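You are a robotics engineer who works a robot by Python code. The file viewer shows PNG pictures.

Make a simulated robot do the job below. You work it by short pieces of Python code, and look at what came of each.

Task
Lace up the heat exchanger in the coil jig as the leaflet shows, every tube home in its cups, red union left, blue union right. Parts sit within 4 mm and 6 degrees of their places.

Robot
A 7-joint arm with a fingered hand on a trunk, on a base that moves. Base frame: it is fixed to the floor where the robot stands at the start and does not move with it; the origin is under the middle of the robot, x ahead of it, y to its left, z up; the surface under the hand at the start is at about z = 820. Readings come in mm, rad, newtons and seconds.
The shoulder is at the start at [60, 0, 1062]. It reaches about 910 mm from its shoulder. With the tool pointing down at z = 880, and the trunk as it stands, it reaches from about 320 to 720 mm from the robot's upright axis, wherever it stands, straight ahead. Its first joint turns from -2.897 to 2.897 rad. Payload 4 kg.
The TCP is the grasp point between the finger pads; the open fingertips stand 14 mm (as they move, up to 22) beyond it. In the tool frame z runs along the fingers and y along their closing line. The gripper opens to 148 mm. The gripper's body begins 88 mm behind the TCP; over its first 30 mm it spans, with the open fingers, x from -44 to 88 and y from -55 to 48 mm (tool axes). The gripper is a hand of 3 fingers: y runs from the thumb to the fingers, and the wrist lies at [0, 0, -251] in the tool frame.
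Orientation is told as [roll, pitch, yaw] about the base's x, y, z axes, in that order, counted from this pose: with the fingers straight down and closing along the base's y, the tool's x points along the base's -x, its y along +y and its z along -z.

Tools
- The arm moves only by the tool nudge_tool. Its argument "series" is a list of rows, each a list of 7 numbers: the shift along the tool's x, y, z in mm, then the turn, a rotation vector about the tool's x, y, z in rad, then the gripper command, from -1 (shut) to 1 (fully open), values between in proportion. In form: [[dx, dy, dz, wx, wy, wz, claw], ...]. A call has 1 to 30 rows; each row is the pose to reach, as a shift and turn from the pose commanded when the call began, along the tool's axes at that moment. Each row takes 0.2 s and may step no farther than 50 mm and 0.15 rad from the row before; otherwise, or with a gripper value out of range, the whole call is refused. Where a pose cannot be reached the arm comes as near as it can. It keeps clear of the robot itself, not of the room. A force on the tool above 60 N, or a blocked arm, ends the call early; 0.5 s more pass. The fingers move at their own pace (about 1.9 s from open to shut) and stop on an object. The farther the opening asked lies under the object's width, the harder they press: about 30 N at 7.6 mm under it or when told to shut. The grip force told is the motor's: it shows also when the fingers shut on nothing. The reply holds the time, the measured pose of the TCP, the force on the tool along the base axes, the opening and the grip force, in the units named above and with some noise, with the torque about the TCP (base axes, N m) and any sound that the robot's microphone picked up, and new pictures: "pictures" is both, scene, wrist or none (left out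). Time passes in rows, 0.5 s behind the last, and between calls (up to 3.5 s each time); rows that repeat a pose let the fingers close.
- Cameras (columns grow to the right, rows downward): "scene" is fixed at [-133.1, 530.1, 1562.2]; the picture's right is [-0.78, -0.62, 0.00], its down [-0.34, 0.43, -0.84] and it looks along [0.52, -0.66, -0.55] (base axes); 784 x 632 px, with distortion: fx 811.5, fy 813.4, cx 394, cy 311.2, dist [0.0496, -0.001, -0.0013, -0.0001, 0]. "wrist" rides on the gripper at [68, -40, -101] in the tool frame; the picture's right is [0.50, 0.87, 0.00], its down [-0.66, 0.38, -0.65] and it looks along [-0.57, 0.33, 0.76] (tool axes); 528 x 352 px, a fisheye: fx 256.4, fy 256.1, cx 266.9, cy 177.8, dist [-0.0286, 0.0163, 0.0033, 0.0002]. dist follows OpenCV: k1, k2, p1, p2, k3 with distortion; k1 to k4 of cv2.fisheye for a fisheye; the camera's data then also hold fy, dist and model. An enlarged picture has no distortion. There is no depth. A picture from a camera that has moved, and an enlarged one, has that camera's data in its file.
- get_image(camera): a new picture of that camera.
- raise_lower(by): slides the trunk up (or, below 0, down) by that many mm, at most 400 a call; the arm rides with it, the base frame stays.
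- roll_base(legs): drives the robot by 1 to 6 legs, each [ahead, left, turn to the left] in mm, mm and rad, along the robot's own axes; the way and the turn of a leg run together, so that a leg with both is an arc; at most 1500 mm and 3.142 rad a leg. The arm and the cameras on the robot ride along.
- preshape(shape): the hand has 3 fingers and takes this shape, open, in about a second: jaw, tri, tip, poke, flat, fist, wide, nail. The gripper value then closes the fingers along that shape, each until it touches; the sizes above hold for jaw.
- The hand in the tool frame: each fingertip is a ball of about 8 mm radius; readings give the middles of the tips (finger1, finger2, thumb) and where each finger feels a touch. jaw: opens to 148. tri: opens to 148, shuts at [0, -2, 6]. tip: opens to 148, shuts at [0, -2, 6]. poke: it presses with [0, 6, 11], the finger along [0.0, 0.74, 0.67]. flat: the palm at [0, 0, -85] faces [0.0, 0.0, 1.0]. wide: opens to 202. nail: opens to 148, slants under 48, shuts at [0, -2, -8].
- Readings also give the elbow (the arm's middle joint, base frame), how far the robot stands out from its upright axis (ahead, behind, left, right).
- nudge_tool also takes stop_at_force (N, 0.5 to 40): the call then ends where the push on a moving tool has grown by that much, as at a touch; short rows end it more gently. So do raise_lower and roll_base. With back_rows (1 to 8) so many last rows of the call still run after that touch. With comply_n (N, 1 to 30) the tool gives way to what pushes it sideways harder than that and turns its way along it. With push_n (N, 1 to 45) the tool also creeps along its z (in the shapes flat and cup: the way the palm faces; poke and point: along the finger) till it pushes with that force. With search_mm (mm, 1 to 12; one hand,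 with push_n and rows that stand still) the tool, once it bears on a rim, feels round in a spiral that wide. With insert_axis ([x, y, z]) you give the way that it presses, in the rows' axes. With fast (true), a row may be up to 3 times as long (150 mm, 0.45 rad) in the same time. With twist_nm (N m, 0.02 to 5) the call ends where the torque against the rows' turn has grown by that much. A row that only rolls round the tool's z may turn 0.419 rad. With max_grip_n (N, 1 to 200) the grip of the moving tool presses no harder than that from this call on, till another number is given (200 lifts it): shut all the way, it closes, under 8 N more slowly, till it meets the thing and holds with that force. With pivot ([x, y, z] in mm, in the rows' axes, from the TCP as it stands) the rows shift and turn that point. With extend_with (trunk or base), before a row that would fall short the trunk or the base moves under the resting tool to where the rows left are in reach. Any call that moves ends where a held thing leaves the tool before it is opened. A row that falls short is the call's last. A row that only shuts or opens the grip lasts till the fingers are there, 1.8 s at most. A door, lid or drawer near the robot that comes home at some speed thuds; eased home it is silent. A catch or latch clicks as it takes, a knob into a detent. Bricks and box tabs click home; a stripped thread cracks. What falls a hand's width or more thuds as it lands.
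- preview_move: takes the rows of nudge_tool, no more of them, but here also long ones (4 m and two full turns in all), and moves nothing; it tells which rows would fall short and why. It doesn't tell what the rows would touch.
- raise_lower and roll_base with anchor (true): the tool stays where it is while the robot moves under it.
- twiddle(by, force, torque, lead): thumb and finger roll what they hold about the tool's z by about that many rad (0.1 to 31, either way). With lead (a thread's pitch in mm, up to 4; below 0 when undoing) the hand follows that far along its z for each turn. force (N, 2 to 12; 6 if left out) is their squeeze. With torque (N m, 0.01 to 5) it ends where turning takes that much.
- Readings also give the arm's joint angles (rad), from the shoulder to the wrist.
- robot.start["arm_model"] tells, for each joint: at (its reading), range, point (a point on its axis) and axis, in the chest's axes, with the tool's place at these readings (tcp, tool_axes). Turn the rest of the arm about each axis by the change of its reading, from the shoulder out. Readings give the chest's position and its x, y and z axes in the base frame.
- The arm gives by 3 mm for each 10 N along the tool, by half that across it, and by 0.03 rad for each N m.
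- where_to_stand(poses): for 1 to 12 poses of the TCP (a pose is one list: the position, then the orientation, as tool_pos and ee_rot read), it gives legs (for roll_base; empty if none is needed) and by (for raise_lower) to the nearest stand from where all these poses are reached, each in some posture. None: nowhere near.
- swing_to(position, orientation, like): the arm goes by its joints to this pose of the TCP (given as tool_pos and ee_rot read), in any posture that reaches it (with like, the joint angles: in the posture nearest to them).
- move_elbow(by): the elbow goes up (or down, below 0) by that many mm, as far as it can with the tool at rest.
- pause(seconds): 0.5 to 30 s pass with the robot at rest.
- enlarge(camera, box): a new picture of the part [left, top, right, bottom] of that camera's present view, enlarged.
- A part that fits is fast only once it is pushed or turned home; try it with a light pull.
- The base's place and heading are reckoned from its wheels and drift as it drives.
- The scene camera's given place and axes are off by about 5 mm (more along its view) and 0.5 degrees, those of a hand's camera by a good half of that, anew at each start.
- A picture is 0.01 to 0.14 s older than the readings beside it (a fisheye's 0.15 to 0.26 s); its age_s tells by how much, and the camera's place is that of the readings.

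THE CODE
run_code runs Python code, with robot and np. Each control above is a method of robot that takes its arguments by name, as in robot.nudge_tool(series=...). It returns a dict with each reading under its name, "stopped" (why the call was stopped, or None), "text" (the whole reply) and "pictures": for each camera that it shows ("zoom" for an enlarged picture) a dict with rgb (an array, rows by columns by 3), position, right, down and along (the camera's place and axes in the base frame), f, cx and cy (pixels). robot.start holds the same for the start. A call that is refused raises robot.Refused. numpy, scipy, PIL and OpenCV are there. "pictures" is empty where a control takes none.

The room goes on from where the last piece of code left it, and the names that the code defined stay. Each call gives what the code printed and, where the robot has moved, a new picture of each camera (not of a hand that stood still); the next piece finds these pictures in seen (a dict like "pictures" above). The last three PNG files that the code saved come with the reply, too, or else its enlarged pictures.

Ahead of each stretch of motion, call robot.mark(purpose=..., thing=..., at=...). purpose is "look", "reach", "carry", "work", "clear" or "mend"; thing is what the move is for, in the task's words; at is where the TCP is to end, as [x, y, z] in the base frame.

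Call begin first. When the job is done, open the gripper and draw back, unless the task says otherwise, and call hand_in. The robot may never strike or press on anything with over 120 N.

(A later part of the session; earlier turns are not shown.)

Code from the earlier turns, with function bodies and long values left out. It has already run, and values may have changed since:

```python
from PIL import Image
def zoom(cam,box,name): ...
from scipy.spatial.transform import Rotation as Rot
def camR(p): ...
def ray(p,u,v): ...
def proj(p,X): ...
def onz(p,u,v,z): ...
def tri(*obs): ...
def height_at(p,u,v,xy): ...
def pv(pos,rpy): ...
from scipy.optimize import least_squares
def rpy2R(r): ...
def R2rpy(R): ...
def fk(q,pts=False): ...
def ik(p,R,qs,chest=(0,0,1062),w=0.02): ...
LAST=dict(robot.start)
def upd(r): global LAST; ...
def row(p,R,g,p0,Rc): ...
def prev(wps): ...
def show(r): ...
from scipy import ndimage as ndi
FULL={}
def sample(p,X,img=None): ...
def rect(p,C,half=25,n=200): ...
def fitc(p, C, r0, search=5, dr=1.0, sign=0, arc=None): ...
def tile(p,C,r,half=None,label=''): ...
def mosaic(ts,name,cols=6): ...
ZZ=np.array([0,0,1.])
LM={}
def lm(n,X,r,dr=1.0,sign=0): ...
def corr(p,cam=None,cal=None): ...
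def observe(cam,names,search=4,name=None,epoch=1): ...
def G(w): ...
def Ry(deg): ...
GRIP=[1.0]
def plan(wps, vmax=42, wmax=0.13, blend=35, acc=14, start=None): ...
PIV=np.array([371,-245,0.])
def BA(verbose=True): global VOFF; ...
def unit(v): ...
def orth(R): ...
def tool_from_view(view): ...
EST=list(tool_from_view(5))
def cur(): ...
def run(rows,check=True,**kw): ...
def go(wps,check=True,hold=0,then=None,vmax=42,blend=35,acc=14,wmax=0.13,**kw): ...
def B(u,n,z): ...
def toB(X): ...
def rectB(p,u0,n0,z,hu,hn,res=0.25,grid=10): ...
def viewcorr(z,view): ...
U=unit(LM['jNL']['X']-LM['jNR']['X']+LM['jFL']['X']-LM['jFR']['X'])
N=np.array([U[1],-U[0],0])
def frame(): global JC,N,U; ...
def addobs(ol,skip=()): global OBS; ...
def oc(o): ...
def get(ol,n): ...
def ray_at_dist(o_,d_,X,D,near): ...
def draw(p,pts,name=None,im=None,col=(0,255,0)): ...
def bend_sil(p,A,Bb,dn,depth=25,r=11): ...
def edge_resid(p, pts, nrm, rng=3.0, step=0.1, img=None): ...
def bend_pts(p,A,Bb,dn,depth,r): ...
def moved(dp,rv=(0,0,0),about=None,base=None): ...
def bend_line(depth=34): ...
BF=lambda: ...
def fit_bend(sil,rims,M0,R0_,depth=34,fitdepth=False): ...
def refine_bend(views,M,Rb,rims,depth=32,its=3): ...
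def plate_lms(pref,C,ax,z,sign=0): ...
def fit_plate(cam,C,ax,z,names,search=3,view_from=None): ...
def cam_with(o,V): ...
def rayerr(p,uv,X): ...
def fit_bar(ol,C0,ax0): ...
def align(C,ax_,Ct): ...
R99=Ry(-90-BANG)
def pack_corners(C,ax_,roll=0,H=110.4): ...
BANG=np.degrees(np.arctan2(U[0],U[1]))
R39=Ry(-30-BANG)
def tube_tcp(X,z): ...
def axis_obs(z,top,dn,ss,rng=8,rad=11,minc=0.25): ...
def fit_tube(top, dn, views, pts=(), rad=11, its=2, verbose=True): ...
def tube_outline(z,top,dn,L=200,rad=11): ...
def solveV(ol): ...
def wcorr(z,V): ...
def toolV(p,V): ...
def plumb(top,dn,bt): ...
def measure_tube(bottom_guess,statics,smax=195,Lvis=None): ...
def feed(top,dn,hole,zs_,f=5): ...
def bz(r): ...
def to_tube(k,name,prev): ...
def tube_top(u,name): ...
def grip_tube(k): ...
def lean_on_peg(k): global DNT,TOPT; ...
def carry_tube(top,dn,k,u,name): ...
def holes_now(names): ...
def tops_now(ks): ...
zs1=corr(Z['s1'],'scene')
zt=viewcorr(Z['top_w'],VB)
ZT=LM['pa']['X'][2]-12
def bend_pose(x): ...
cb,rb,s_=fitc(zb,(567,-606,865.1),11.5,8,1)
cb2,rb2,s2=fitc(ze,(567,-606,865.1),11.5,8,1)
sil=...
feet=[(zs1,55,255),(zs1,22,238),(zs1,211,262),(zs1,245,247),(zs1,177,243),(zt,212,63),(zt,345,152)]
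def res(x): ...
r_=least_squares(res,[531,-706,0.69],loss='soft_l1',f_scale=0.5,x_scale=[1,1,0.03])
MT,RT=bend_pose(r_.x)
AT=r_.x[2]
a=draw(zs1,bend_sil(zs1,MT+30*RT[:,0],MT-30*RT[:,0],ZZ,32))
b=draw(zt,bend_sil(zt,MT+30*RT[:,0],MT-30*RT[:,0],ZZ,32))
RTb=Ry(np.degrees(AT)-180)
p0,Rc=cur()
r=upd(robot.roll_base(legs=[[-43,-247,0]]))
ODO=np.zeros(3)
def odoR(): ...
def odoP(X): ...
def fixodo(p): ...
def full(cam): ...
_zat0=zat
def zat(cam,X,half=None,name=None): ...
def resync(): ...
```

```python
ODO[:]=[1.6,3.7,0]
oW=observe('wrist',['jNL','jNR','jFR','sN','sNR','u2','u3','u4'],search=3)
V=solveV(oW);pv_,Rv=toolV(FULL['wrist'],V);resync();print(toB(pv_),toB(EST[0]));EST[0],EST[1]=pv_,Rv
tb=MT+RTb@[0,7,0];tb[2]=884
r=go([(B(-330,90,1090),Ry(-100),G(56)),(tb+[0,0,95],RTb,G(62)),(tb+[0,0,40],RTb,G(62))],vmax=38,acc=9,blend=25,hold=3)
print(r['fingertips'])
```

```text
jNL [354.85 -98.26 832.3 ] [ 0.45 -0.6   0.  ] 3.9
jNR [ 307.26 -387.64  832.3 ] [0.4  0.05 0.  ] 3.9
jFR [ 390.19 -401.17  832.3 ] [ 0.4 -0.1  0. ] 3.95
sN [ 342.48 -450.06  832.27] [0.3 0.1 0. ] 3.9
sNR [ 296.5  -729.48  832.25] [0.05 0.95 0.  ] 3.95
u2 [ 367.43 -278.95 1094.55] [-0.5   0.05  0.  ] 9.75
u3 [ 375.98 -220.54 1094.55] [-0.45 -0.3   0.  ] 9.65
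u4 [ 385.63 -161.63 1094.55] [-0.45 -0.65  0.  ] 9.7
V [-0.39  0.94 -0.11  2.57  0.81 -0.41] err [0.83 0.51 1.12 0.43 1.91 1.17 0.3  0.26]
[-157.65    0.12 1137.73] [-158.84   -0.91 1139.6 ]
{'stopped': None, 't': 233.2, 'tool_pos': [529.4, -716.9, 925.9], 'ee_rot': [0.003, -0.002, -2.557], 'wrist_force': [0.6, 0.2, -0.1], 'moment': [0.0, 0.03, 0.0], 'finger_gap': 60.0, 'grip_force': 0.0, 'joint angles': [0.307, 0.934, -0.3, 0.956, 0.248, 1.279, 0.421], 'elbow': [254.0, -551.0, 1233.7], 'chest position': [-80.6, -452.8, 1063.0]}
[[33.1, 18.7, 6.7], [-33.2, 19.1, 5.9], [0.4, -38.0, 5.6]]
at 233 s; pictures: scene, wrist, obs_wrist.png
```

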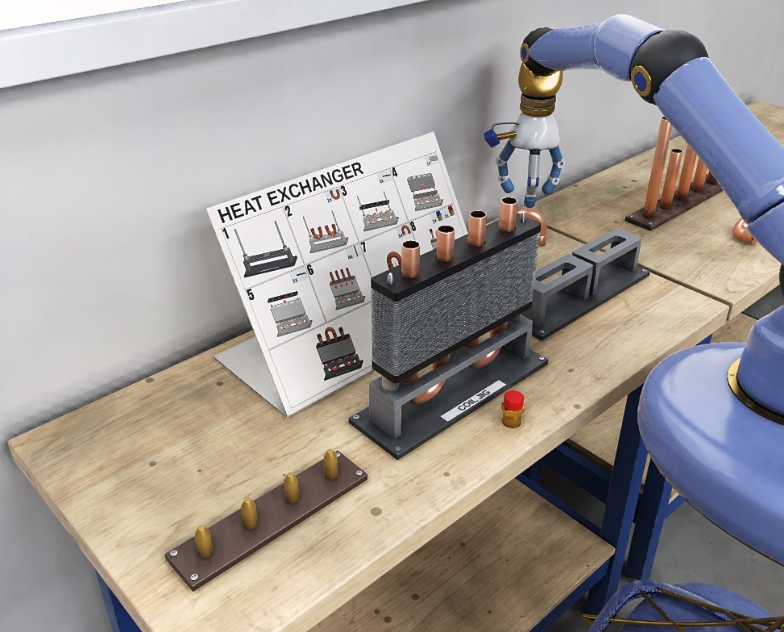

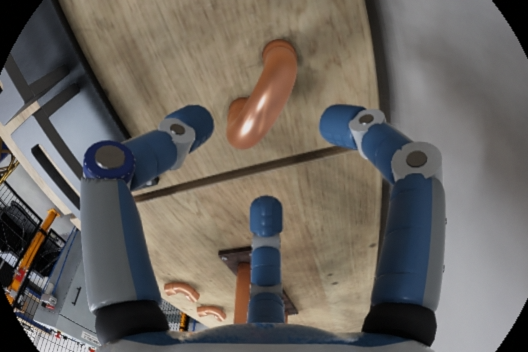

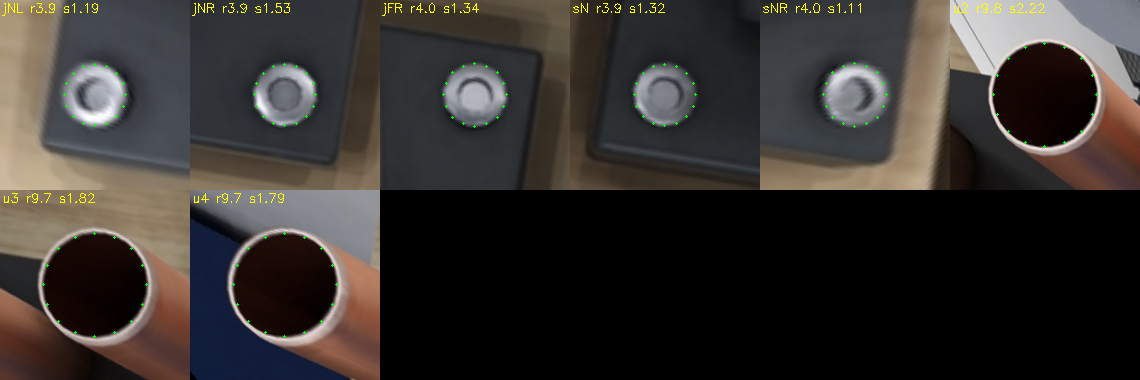

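```python
p=full('wrist');V=np.zeros(6)
zw=wcorr(zat('wrist',[MT+[0,0,40]],half=66),V)
def cop_edges(z,S,Nn,rng):
    t=np.arange(-rng,rng+1e-6,0.1);X=S[:,None,:]+t[None,:,None]*Nn[:,None,:]
    I=sample(z,X);Lg=np.log(I+12);cop=Lg[...,0]-Lg[...,1]
    g=-ndi.gaussian_filter1d(cop,2.0,axis=1,order=1);k=g.argmax(1);return t[k],g.max(1)*10
def fit_bend_auto(views,M,R,free=(1,1,1,1,1,1),rims=(),its=4,rng0=4,thr=0.08,sig=None):
    free=np.array(free,bool)
    for it in range(its):
        rays=[]
        for z_,idx in views:
            S,Nn=bend_pts(z_,M+30*R[:,0],M-30*R[:,0],-R[:,2],32,11)
            for s in(1,-1):
                for dz in(24,28):
                    c=M+s*30*R[:,0]-dz*R[:,2];n=unit(np.cross(R[:,2],c-z_['position']));S=np.vstack([S,c+11*n,c-11*n]);Nn=np.vstack([Nn,n,-n])
            t,g=cop_edges(z_,S,Nn,rng0 if it==0 else 1.8 if it==1 else 1.0)
            for k in (idx if idx is not None else range(len(S))):
                if g[k]>thr: rays.append(ray(z_,*proj(z_,S[k]+t[k]*Nn[k])[0]))
        O=np.array([a for a,b in rays]);Dd=np.array([b for a,b in rays]);L0=bend_line(32)
        def un(y):
            x=np.zeros(6);x[free]=y;return M+x[:3],Rot.from_rotvec(x[3:]/50).as_matrix()@R
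        def res(y):
            M_,R_=un(y);L=L0@R_.T+M_;D=L[None]-O[:,None];d=np.linalg.norm(D-(D*Dd[:,None]).sum(2)[...,None]*Dd[:,None],axis=2).min(1)-10.95
            out=list(d)
            for p_,u,v,s in rims:
                o,d_=ray(p_,u,v);C=M_+s*30*R_[:,0];X=o+d_*((C-o)@R_[:,2])/(d_@R_[:,2]);out.append(np.linalg.norm(X-C)-13.2)
            return np.r_[out,y*0.02]
        r=least_squares(res,np.zeros(free.sum()),loss='soft_l1',f_scale=0.3,diff_step=None,x_scale=1);r=least_squares(res,r.x,loss='cauchy',f_scale=0.2)
        M,R=un(r.x)
    print('n',len(O),'med',np.median(np.abs(r.fun[:len(O)])),'out',(np.abs(r.fun[:len(O)])>0.5).sum(),'sd',0.2*np.sqrt(np.diag(np.linalg.inv(r.jac.T@r.jac))))
    return M,R
def bend_outline(z_,M,R):
    P=list(bend_sil(z_,M+30*R[:,0],M-30*R[:,0],-R[:,2],32))
    for s in(1,-1): P+=[M+s*30*R[:,0]+13.2*(np.cos(a)*R[:,0]+np.sin(a)*R[:,1]) for a in np.linspace(0,2*np.pi,24,endpoint=False)]
    return np.array(P)
M2,R2=fit_bend_auto([(zw,None)],MT,RT,free=(1,1,1,0,0,1))
print(M2,MT,np.degrees(np.arctan2(R2[1,0],R2[0,0])))
draw(zw,bend_outline(zw,M2,R2),'w1')
pv_,Rv=toolV(p,V);print(pv_,EST[0],R2rpy(Rv)*1000,R2rpy(EST[1])*1000)
```

```text
n 50 med 0.06568932001386507 out 10 sd [0.25 0.32 0.52 0.11]
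[ 527.19 -707.32  821.07] [ 527.8  -706.27  820.76] 33.05786374410694
[ 530.46 -714.12  926.42] [ 531.65 -712.12  924.  ] [    4.22    -3.63 -2557.46] [    0.       0.   -2560.14]
at 233 s; pictures: w1.png
```

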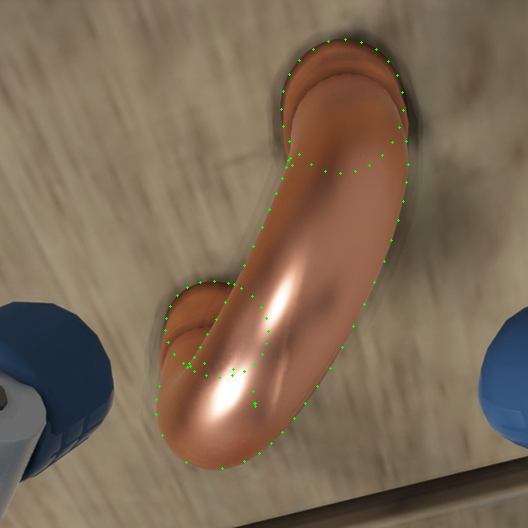

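```python
EST[0],EST[1]=pv_,Rv
RTb=Ry(np.degrees(np.arctan2(R2[1,0],R2[0,0]))-180)
tb=M2+RTb@[0,7,0];tb[2]=M2[2]+62-4+6
r=go([(tb+[0,0,28],RTb,G(60)),(tb,RTb,G(52))],vmax=14,acc=7,blend=4,then=[G(16)]*8,max_grip_n=10)
print(r['fingertips'],r.get('touch'),r.get('mean force'))
full('wrist');zat('wrist',[M2+[0,0,45]],half=80,name='w1');
```

```text
{'stopped': None, 't': 236.8, 'tool_pos': [529.2, -715.6, 884.5], 'ee_rot': [0.004, 0.006, -2.565], 'wrist_force': [0.4, -0.2, 1.3], 'moment': [-0.09, -0.03, 0.01], 'finger_gap': 28.0, 'grip_force': 10.2, 'joint angles': [0.307, 0.974, -0.288, 1.011, 0.262, 1.183, 0.419], 'elbow': [259.5, -550.7, 1222.2], 'chest position': [-80.6, -452.8, 1063.0]}
[[12.9, 9.2, 4.1], [-13.2, 9.2, 4.2], [0.3, -23.1, 6.2]] [[12.7, 2.9, 5.0], [-13.2, 2.9, 5.2], [0.0, -17.6, 5.7]] [0.15, -0.12, 0.0]
at 237 s; pictures: scene, wrist, w1.png
```

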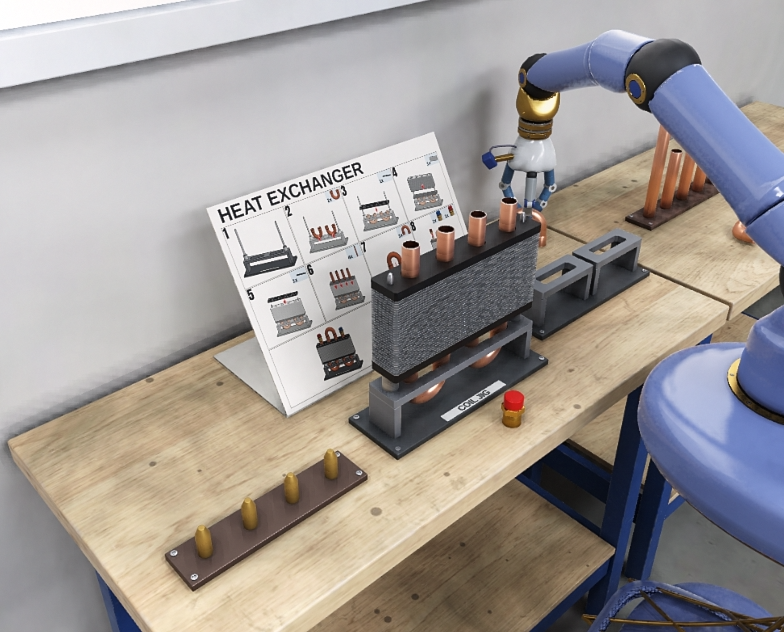

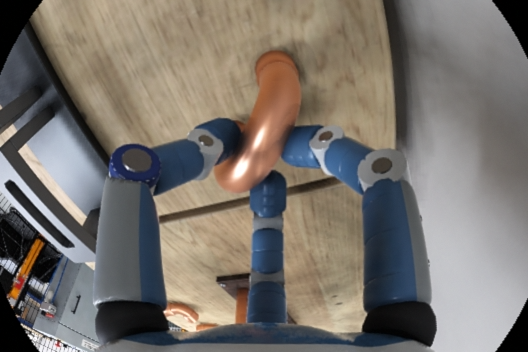

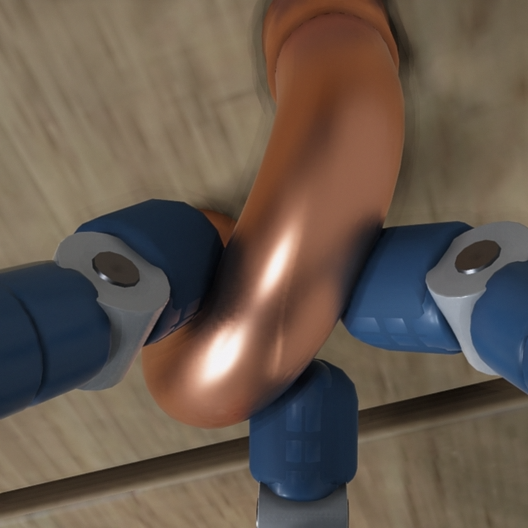

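```python
p0,Rc=cur();g=GRIP[0]
robot.mark(purpose='carry',thing='top return bend',at=list(B(0,7,1140)))
r=go([(p0+[0,0,70],Rc,g),(B(-270,50,1186),R99,g),(B(0,7,1186),R99,g),(B(0,7,1168),R99,g)],vmax=32,acc=6,blend=25,hold=4)
print(r['fingertips'],r.get('touch'),r.get('mean force'))
```

```text
Traceback (most recent call last):
  File "code101", line 4, in <module>
    r=go([(p0+[0,0,70],Rc,g),(B(-270,50,1186),R99,g),(B(0,7,1186),R99,g),(B(0,7,1168),R99,g)],vmax=32,acc=6,blend=25,hold=4)
  File "code21", line 26, in go
    return run(rows,check,**kw)
  File "code21", line 13, in run
    assert len(rows)<=30,len(rows)
           ^^^^^^^^^^^^^
AssertionError: 31
at 237 s; pictures: none, as the robot has not moved
```

```python
r=go([(p0+[0,0,70],Rc,g),(B(-270,50,1186),R99,g),(B(0,7,1186),R99,g),(B(0,7,1168),R99,g)],vmax=35,acc=6,blend=25,hold=4)
print(r['fingertips'],r.get('touch'),r.get('mean force'))
full('wrist');full('scene')
zs=corr(zat('scene',[B(0,0,1130)],name='s1'));zw0=zat('wrist',[B(0,0,1125)],half=85,name='w1')
oW=observe('wrist',['u1','u2','u3','u4','jNR','red'],search=4)
```

```text
{'stopped': None, 't': 242.9, 'tool_pos': [379.7, -253.1, 1167.8], 'ee_rot': [0.0, 0.007, -1.742], 'wrist_force': [1.0, 0.7, -0.3], 'moment': [0.0, -0.04, -0.02], 'finger_gap': 27.9, 'grip_force': 9.8, 'joint angles': [-0.368, 0.265, 0.124, 1.297, -0.026, 1.578, 0.654], 'elbow': [92.5, -406.4, 1381.5], 'chest position': [-80.6, -451.9, 1062.9]}
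[[13.1, 7.4, 4.5], [-13.6, 8.3, 3.7], [0.3, -23.1, 6.2]] [[12.8, 1.5, 4.9], [-13.9, 1.2, 5.1], [-0.2, -18.1, 4.4]] [0.22, 0.15, -1.03]
u1 [ 358.08 -336.51 1094.55] [0.15 1.55 0.  ] 9.75
u2 [ 367.43 -277.2  1094.55] [-0.5  1.8  0. ] 9.45
u3 [ 377.18 -223.29 1094.55] [ 0.75 -3.05  0.  ] 10.35
u4 out
jNR [ 307.26 -387.04  832.3 ] [0.4  0.65 0.  ] 4.0
red [ 272.97 -247.27  865.36] [0.15 0.35 0.  ] 12.25
at 243 s; pictures: scene, wrist, s1.png, w1.png, obs_wrist.png
```

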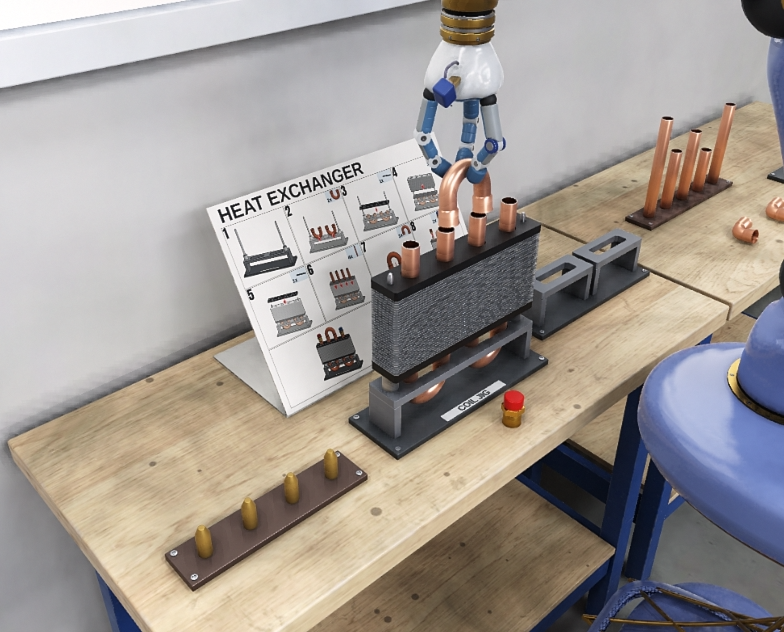

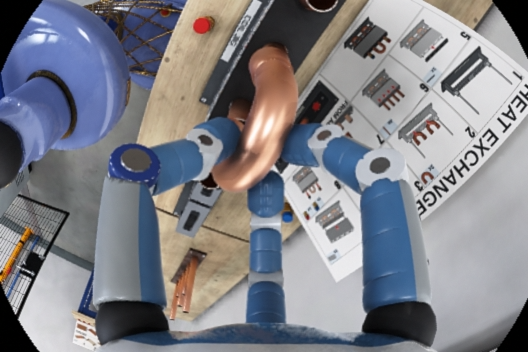

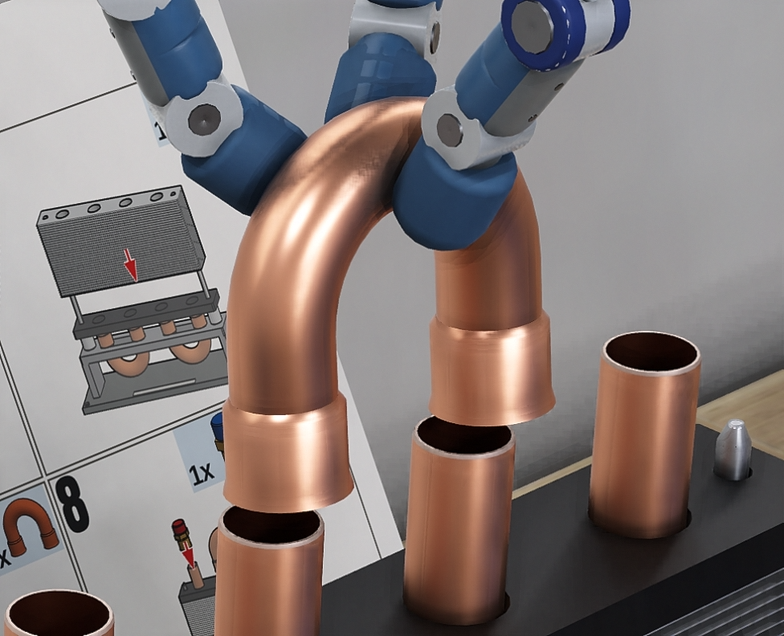

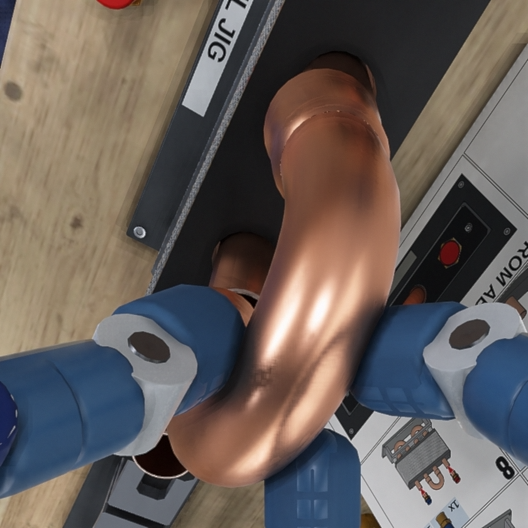

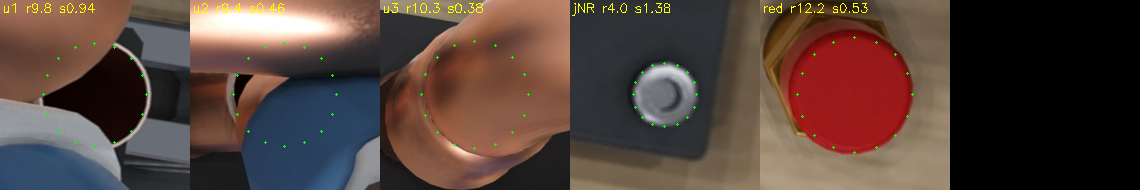

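```python
oW2=observe('wrist',['u1','jNR','red','sNR','xa','blue'],search=3)
for o in oW2:
    if o['n'] in('red','blue','xa'): o['w']=0.3
V=solveV([o for o in oW2 if o['n']!='sNR']);zw=wcorr(zw0,V)
M0=B(0,-1.5,1104);R0_=np.array([U,np.cross(-ZZ,U),-ZZ]).T
rims=[(zs,290,513,1),(zs,245,507,1),(zs,335,506,1),(zs,493,426,-1),(zs,450,420,-1),(zs,537,418,-1),(zw,265,125,1),(zw,300,77,1),(zw,335,68,1),(zw,370,88,1)]
M,Rb=fit_bend_auto([(zs,None),(zw,None)],M0,R0_,rims=rims*3,rng0=3)
print(toB(M),toB(M+30*Rb[:,0]),toB(M-30*Rb[:,0]),'apex',toB(M-62*Rb[:,2]))
draw(zs,bend_outline(zs,M,Rb),'s1');draw(zw,bend_outline(zw,M,Rb),'w1')
pv_,Rv=toolV(FULL['wrist'],V);print(toB(pv_),toB(EST[0]),R2rpy(Rv)*1000)
```

```text
u1 [ 358.03 -336.56 1094.55] [0.1 1.5 0. ] 9.7
jNR [ 307.26 -387.04  832.3 ] [0.4  0.65 0.  ] 4.0
red [ 272.97 -247.27  865.36] [0.15 0.35 0.  ] 12.25
sNR [ 295.8  -728.78  832.25] [-0.65  1.65  0.  ] 4.0
xa [ 405.52 -916.34  831.63] [-2.05  1.6   0.  ] 4.05
blue [ 566.77 -605.7   865.1 ] [-1.65  1.25  0.  ] 13.1
V [-0.4   1.03 -1.08  0.6   1.05 -1.38] err [0.47 0.83 0.82 1.15 0.85]
n 87 med 0.13148997764416492 out 14 sd [0.21 0.19 0.11 0.08 0.19 0.11]
[   0.96   -6.82 1104.51] [  30.95   -6.33 1104.54] [ -29.04   -7.31 1104.49] apex [   0.77    1.25 1165.98]
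[   1.51    9.83 1167.46] [   0.    7. 1168.] [   -1.27     7.05 -1741.36]
at 243 s; pictures: obs_wrist.png, s1.png, w1.png
```

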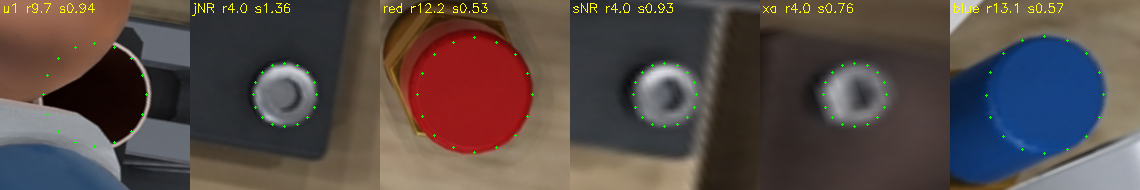

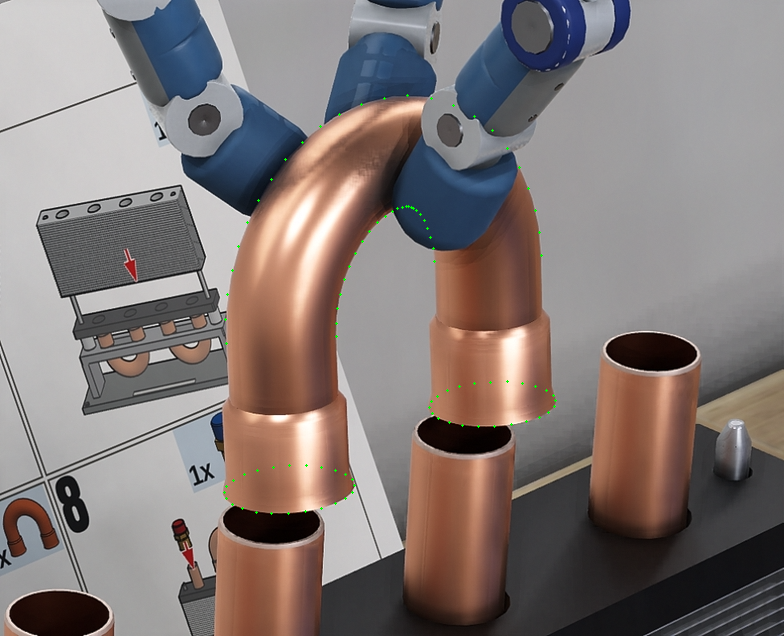

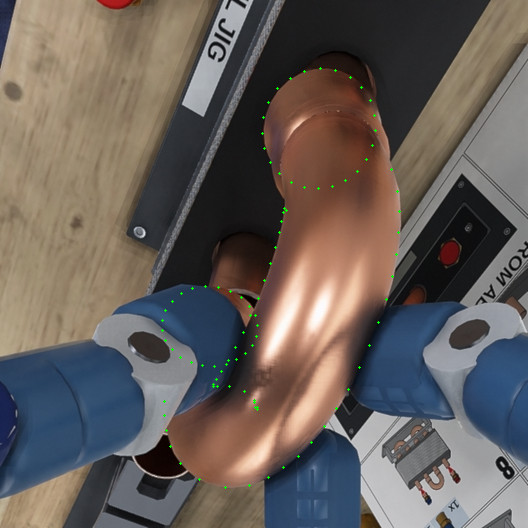

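```python
EST[0],EST[1]=pv_,Rv
at_=unit(U-0.014*N);Rt_=np.array([at_,np.cross(-ZZ,at_),-ZZ]).T
Mt=B(-0.2,0.1,1099.5)
pa_,Ra=moved(Mt-M,Rot.from_matrix(Rt_@Rb.T).as_rotvec(),M);g=GRIP[0]
r=go([(pa_,Ra,g)],vmax=6,wmax=0.04,acc=3,hold=2)
print(r['fingertips'],r.get('touch'),r.get('mean force'))
full('wrist');full('scene')
zs=corr(zat('scene',[B(0,0,1130)]));zw0=zat('wrist',[B(0,0,1125)],half=85)
oW2=observe('wrist',['u1','jNR','red','xa','blue'],search=3)
for o in oW2:
    if o['n'] in('red','blue','xa'): o['w']=0.3
V=solveV(oW2);zw=wcorr(zw0,V)
M,Rb=fit_bend_auto([(zs,None),(zw,None)],Mt,Rt_,rng0=2.5)
print(toB(M),toB(M+30*Rb[:,0]),toB(M-30*Rb[:,0]),'apex',toB(M-62*Rb[:,2]))
draw(zs,bend_outline(zs,M,Rb),'s1');draw(zw,bend_outline(zw,M,Rb),'w1')
pv_,Rv=toolV(FULL['wrist'],V);print(toB(pv_),toB(EST[0]),R2rpy(Rv)*1000)
```

```text
{'stopped': None, 't': 244.6, 'tool_pos': [376.8, -253.0, 1164.9], 'ee_rot': [0.13, 0.003, -1.71], 'wrist_force': [0.2, -0.3, -1.2], 'moment': [-0.01, 0.03, -0.02], 'finger_gap': 27.9, 'grip_force': 10.3, 'joint angles': [-0.4, 0.173, 0.131, 1.436, -0.103, 1.431, 0.672], 'elbow': [65.1, -412.8, 1389.5], 'chest position': [-80.6, -452.0, 1062.9]}
[[13.1, 7.4, 4.5], [-13.6, 8.3, 3.7], [0.3, -23.1, 6.2]] [[13.4, 2.8, 4.7], [-13.4, 2.3, 5.2], [0.2, -18.1, 4.7]] [0.26, 0.41, -1.05]
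u1 [ 357.08 -336.56 1094.55] [-0.85  1.5   0.  ] 9.8
jNR [ 306.56 -386.59  832.3 ] [-0.3  1.1  0. ] 4.0
red [ 272.87 -246.47  865.36] [0.05 1.15 0.  ] 12.25
xa [ 405.17 -919.39  831.63] [-2.4  -1.45  0.  ] 4.05
blue [ 567.02 -605.05  865.1 ] [-1.4  1.9  0. ] 12.35
V [ 0.34  1.27  0.1   1.03  0.54 -2.07] err [0.43 0.52 0.38 1.78 1.09]
n 88 med 0.1413555151021173 out 13 sd [0.33 0.52 0.16 0.67 0.3  0.13]
[  -2.92   -0.67 1100.25] [  27.01   -1.14 1098.28] [ -32.85   -0.2  1102.21] apex [   1.14   -0.7  1162.11]
[   1.3     7.2  1165.88] [   0.8     8.39 1164.08] [  131.37    -0.24 -1709.14]
at 245 s; pictures: scene, wrist, obs_wrist.png, s1.png, w1.png
```

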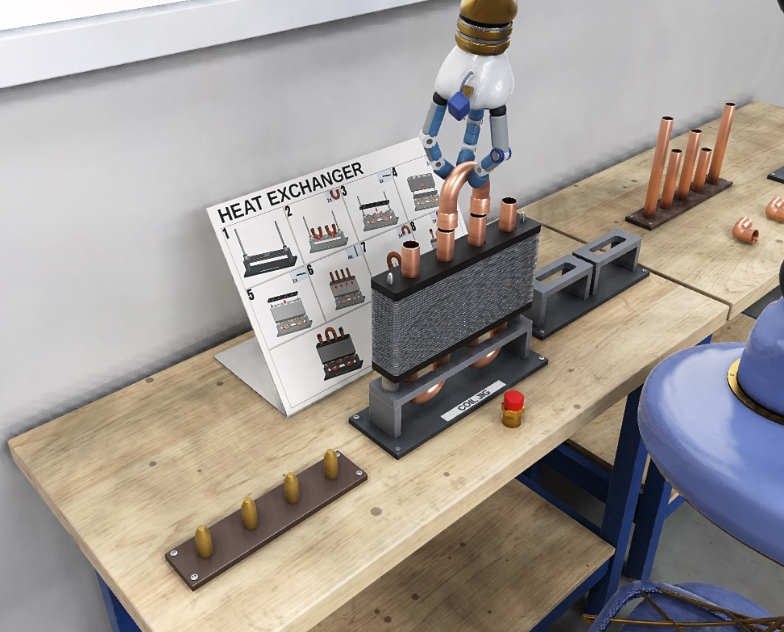

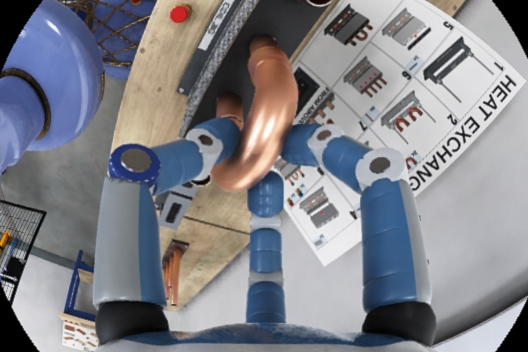

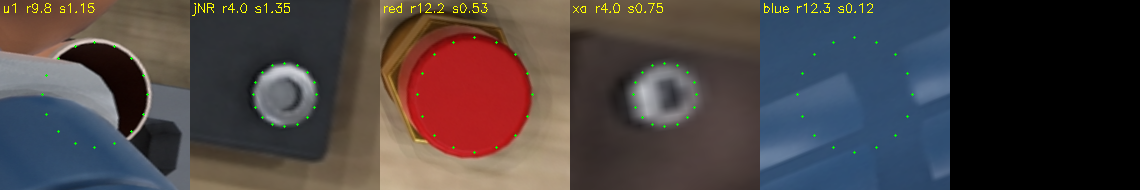

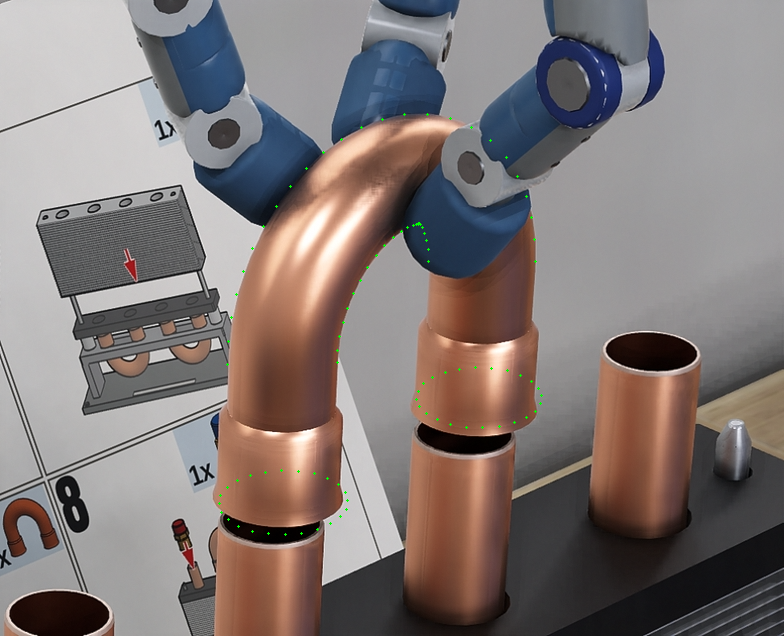

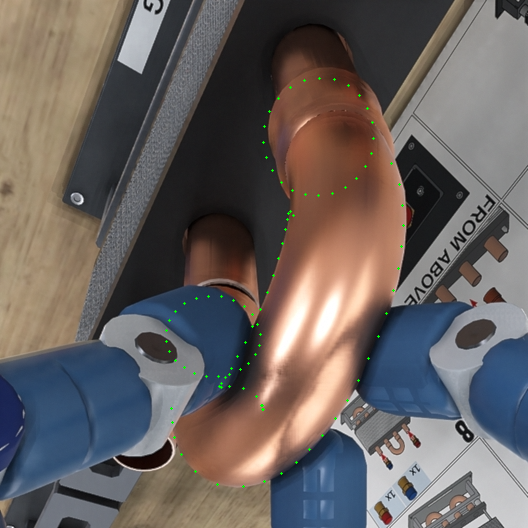

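```python
V=solveV(oW2[:3]);zw=wcorr(zw0,V)
rims=[(zs,280,527,1),(zs,235,520,1),(zs,325,520,1),(zs,215,502,1),(zs,342,505,1),(zs,476,436,-1),(zs,432,429,-1),(zs,520,428,-1),(zs,413,413,-1),(zs,537,413,-1),(zw,270,118,1),(zw,303,76,1),(zw,335,68,1)]
M,Rb=fit_bend_auto([(zs,None),(zw,None)],Mt,Rt_,rims=rims*3,rng0=2.5)
print(toB(M),toB(M+30*Rb[:,0]),toB(M-30*Rb[:,0]),'apex',toB(M-62*Rb[:,2]))
draw(zs,bend_outline(zs,M,Rb),'s1');draw(zw,bend_outline(zw,M,Rb),'w1')
pv_,Rv=toolV(FULL['wrist'],V)
```

```text
V [ 0.6   1.12 -0.07  0.25 -0.32 -1.39] err [0.45 0.37 0.61]
n 85 med 0.1460966858757633 out 13 sd [0.09 0.11 0.08 0.08 0.09 0.09]
[  -1.22   -1.01 1099.98] [  28.78   -1.52 1099.78] [ -31.21   -0.49 1100.19] apex [  -0.78   -0.32 1161.98]
at 245 s; pictures: s1.png, w1.png
```

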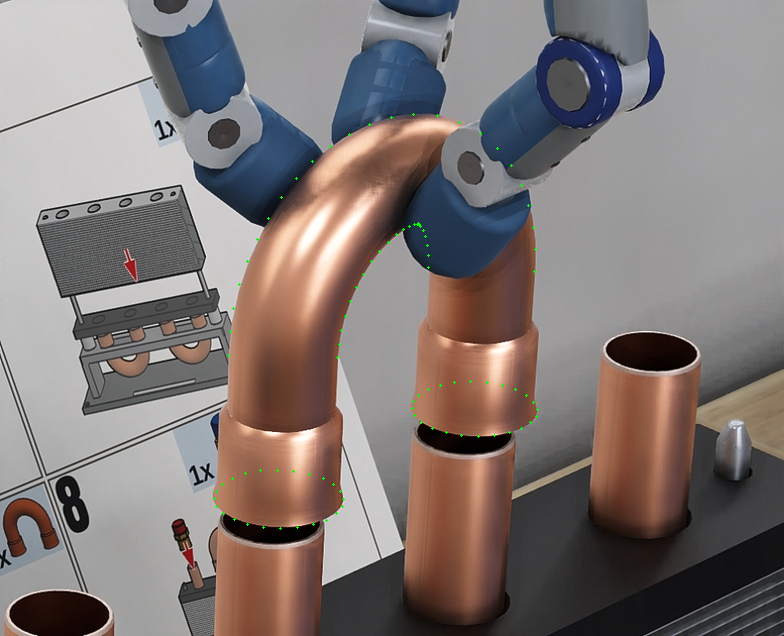

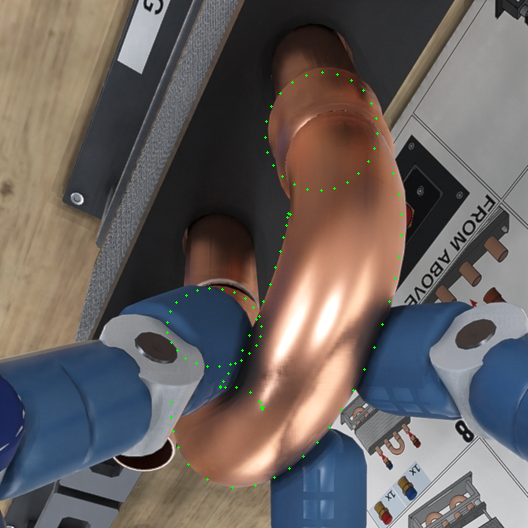

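```python
EST[0],EST[1]=pv_,Rv
MTOOL=Rv.T@(M-pv_)
pa_,Ra=moved(0.8*U+1.25*N,(0,0,0));g=GRIP[0];p0,Rc=cur()
rows=[row(pa_-[0,0,d_],Ra,g,p0,Rc) for d_ in [1,2.5,4,5.5,7,8.5,10,12,14,16,18,20,22,23.5,25,26.5,28,29]]
r=run(rows,stop_at_force=6);print(r['fingertips'],r.get('touch'))
print('rim z',(np.array(r['tool_pos'])+rpy2R(r['ee_rot'])@MTOOL)[2])
full('scene');zs=corr(zat('scene',[B(0,0,1110)]))
draw(zs,bend_outline(zs,B(-0.2,0.1,1076.55),Rt_),'s1');
```

```text
{'stopped': "stopped in row 18: the force on the tool changed by as much as was asked; the commanded pose now lies on the row's line, as far along as the tool got", 't': 248.7, 'tool_pos': [379.5, -253.4, 1141.3], 'ee_rot': [0.13, 0.003, -1.71], 'wrist_force': [0.0, -0.9, 0.8], 'moment': [0.04, -0.02, 0.01], 'finger_gap': 28.2, 'grip_force': 9.8, 'joint angles': [-0.398, 0.175, 0.131, 1.504, -0.103, 1.36, 0.677], 'elbow': [64.0, -410.9, 1387.0], 'chest position': [-80.8, -452.0, 1062.8]}

[[13.7, 7.7, 3.8], [-13.6, 8.3, 3.7], [0.0, -23.1, 4.9]] [[13.2, 1.7, 4.8], [-14.7, 2.3, 4.2], [0.8, -18.0, 5.1]]
rim z 1075.3058840602562
at 249 s; pictures: scene, wrist, s1.png
```

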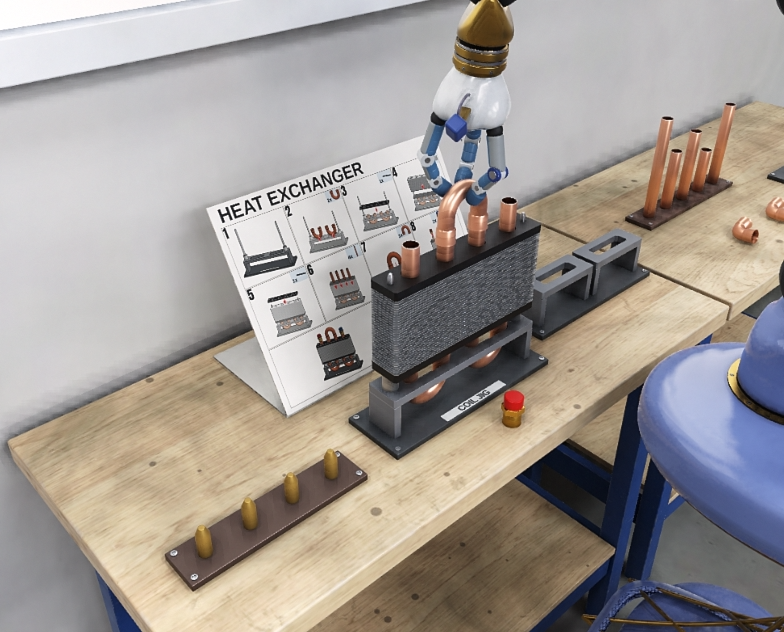

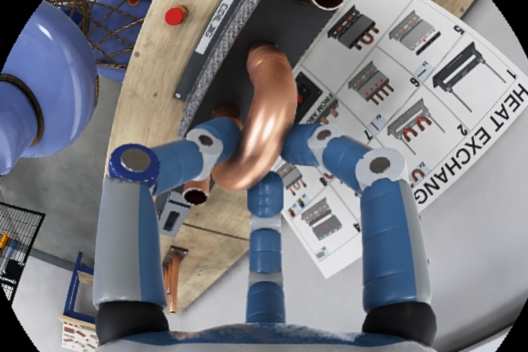

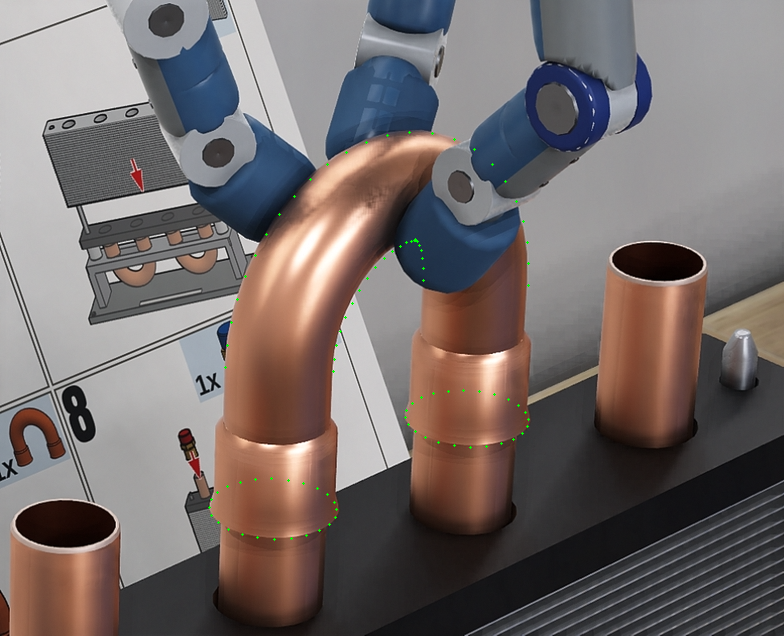

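```python
p0,Rc=cur()
robot.mark(purpose='clear',thing='top return bend',at=list(p0+[0,0,45]))
run([[0,0,0,0,0,0,G(54)]],check=False)
R9=Ry(-BANG);GCU=np.array([0.8,-1.5,0])
tu=LM['blue']['X']-R9@GCU;tu[2]=863.7
robot.mark(purpose='reach',thing='blue union',at=list(tu))
r=go([(p0+[0,0,48],Rc,G(54)),(B(-240,50,1150),Ry(-55),G(50)),(tu+[0,0,110]-10*N,R9,G(48)),(tu+[0,0,36],R9,G(48))],vmax=38,acc=9,blend=22,hold=3)
print(r['fingertips'],r.get('touch'))
```

```text
{'stopped': None, 't': 250.2, 'tool_pos': [379.6, -253.3, 1141.2], 'ee_rot': [0.13, 0.003, -1.71], 'wrist_force': [1.3, 0.1, 0.0], 'moment': [-0.04, 0.0, -0.01], 'finger_gap': 53.9, 'grip_force': 0.1, 'joint angles': [-0.398, 0.175, 0.131, 1.506, -0.103, 1.36, 0.677], 'elbow': [64.0, -410.9, 1387.0], 'chest position': [-80.7, -451.9, 1062.9]}
{'stopped': None, 't': 255.1, 'tool_pos': [568.5, -609.4, 899.0], 'ee_rot': [0.002, -0.003, -0.162], 'wrist_force': [-1.0, -0.6, -0.1], 'moment': [0.01, 0.02, 0.0], 'finger_gap': 49.6, 'grip_force': 0.0, 'joint angles': [0.267, 0.946, 0.021, 0.988, -0.016, 1.206, -1.663], 'elbow': [263.8, -530.0, 1231.7], 'chest position': [-80.6, -452.1, 1062.9]}
[[27.8, 15.5, 5.3], [-27.3, 16.8, 6.6], [-0.2, -31.9, 5.8]] None
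at 255 s; pictures: scene, wrist
```

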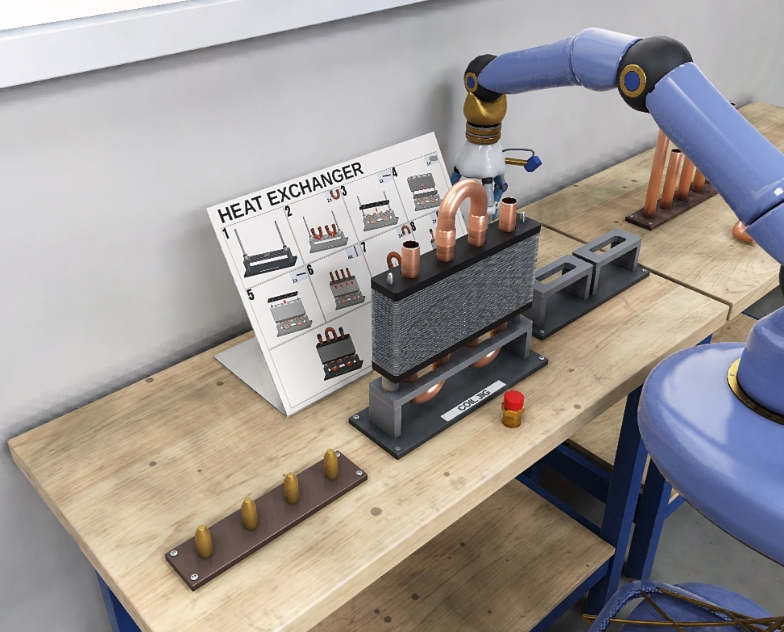

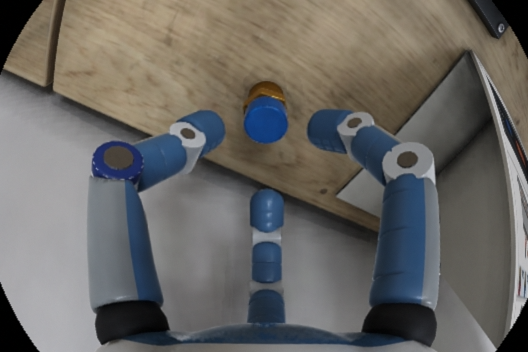

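```python
oW=observe('wrist',['blue'],search=4)
Xb=onz(cam_with(oW[0],np.zeros(6)),*oW[0]['uv'],865.2)
pv_,Rv=toolV(FULL['wrist'],np.zeros(6));print(toB(Xb),toB(pv_),toB(EST[0]),Rv.T@(Xb-pv_),R2rpy(Rv)*1000)
zw=wcorr(zat('wrist',[Xb-[0,0,15]]),np.zeros(6))
def ring(C,r_,up=ZZ,n=24):
    e1=unit(np.cross(up,U));e2=np.cross(up,e1);return [C+r_*(np.cos(a)*e1+np.sin(a)*e2) for a in np.linspace(0,2*np.pi,n,endpoint=False)]
draw(zw,np.array(ring(Xb,12.5)+ring(Xb-[0,0,44.4],13.2)),'w1');
```

```text
blue [ 566.67 -606.9   865.1 ] [-1.75  0.05  0.  ] 13.25
[-321.36  249.79  865.2 ] [-318.37  252.7   898.6 ] [-319.6   252.37  899.7 ] [ 3.02 -3.06 33.39] [   2.15   -3.18 -160.74]
at 255 s; pictures: obs_wrist.png, w1.png
```

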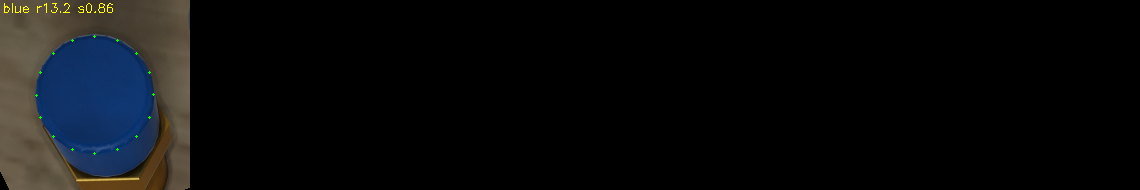

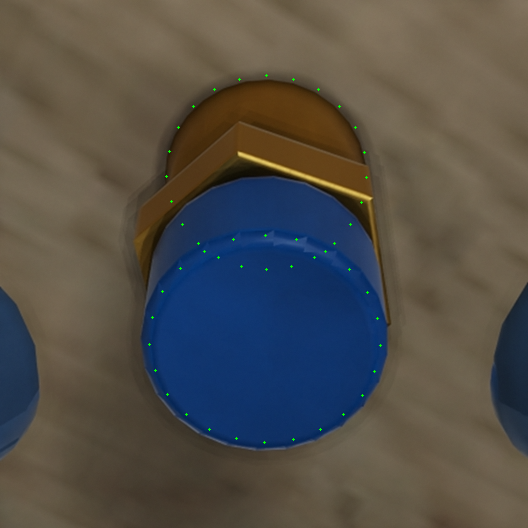

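```python
EST[0],EST[1]=pv_,Rv
Xb=Xb+0.5*N
tu=Xb-R9@GCU;tu[2]=863.8
r=go([(tu+[0,0,24],R9,G(48)),(tu,R9,G(44))],vmax=14,acc=7,blend=4,then=[-1]*8,max_grip_n=12)
print(r['fingertips'],r.get('touch'),r.get('mean force'))
full('wrist');zat('wrist',[Xb-[0,0,15]],half=60,name='w1');
```

```text
{'stopped': None, 't': 258.7, 'tool_pos': [567.3, -611.1, 864.0], 'ee_rot': [0.002, -0.003, -0.162], 'wrist_force': [0.3, 1.0, -0.7], 'moment': [0.0, 0.0, -0.02], 'finger_gap': 23.3, 'grip_force': 8.5, 'joint angles': [0.272, 0.981, 0.023, 1.031, -0.017, 1.127, -1.665], 'elbow': [268.2, -533.2, 1216.7], 'chest position': [-80.5, -452.1, 1062.9]}
[[16.8, 9.6, 6.5], [-15.7, 9.4, 5.0], [0.1, -17.9, 5.9]] [[12.9, 7.5, 5.2], [-10.6, 6.0, 5.0], [0.8, -12.5, 4.8]] [-0.02, -0.01, -0.05]
at 259 s; pictures: scene, wrist, w1.png
```

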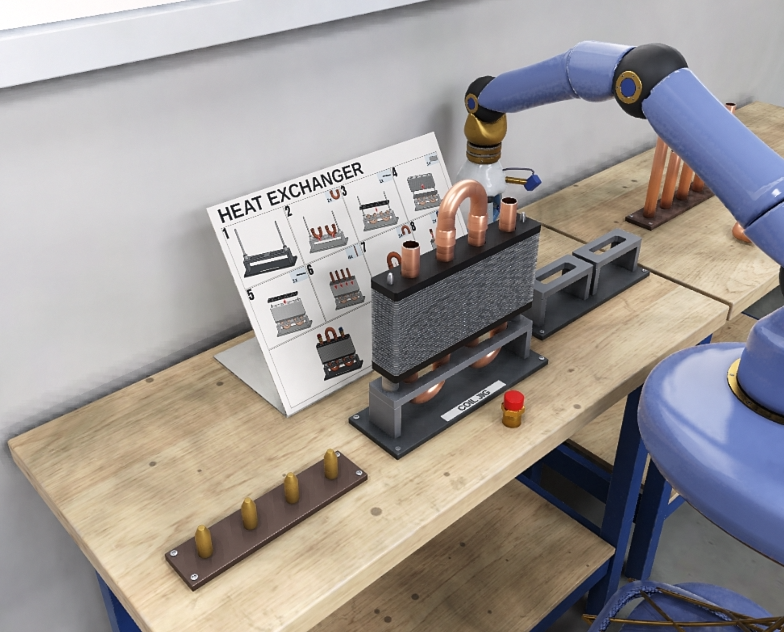

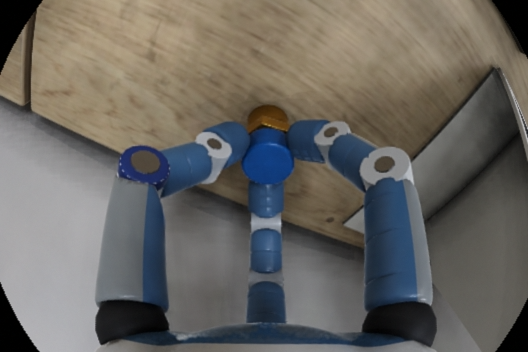

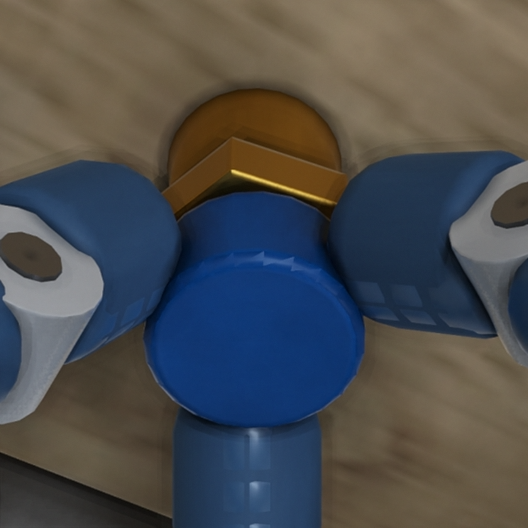

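```python
p0,Rc=cur();off=p0-(Xb-[0,0,44.4]);ub=LM['u1']['X']*[1,1,0]
robot.mark(purpose='carry',thing='blue union',at=list(ub+[0,0,1076.5]+off))
r=go([(p0+[0,0,70]-5*N,Rc,-1),(B(-235,45,1160),R9,-1),(ub+[0,0,1117]+off,R9,-1),(ub+[0,0,1101]+off,R9,-1)],vmax=35,acc=7,blend=22,hold=4)
print(r['fingertips'],r.get('touch'),r.get('mean force'))
full('wrist');full('scene')
zs0=zat('scene',[B(-90,0,1115)],name='s1');zw0=zat('wrist',[B(-90,0,1115)],half=60,name='w1')
oW=observe('wrist',['jNL','jNR','sN','sNR','u4','rNR'],search=4)
```

```text
{'stopped': None, 't': 263.8, 'tool_pos': [355.1, -341.0, 1144.9], 'ee_rot': [-0.005, 0.003, -0.159], 'wrist_force': [-0.9, 0.1, -1.6], 'moment': [-0.02, -0.04, -0.01], 'finger_gap': 23.3, 'grip_force': 11.9, 'joint angles': [-0.065, 0.101, 0.248, 1.578, -0.028, 1.47, -1.1], 'elbow': [48.3, -435.6, 1394.4], 'chest position': [-80.7, -452.0, 1062.9]}
[[16.8, 9.6, 6.5], [-15.7, 9.4, 5.0], [0.1, -17.9, 5.9]] [[12.7, 6.0, 5.9], [-11.0, 6.5, 4.9], [0.9, -13.3, 5.3]] [0.16, 0.12, -1.03]
jNL [354.15 -97.21 832.3 ] [-0.25  0.45  0.  ] 3.9
jNR [ 306.41 -386.84  832.3 ] [-0.45  0.85  0.  ] 3.9
sN [ 341.63 -449.26  832.27] [-0.55  0.9   0.  ] 3.95
sNR out
u4 [ 384.73 -160.18 1094.55] [-1.35  0.8   0.  ] 9.4
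rNR [364.63 -32.33 832.28] [-0.4   0.25  0.  ] 3.85
at 264 s; pictures: scene, wrist, s1.png, w1.png, obs_wrist.png
```

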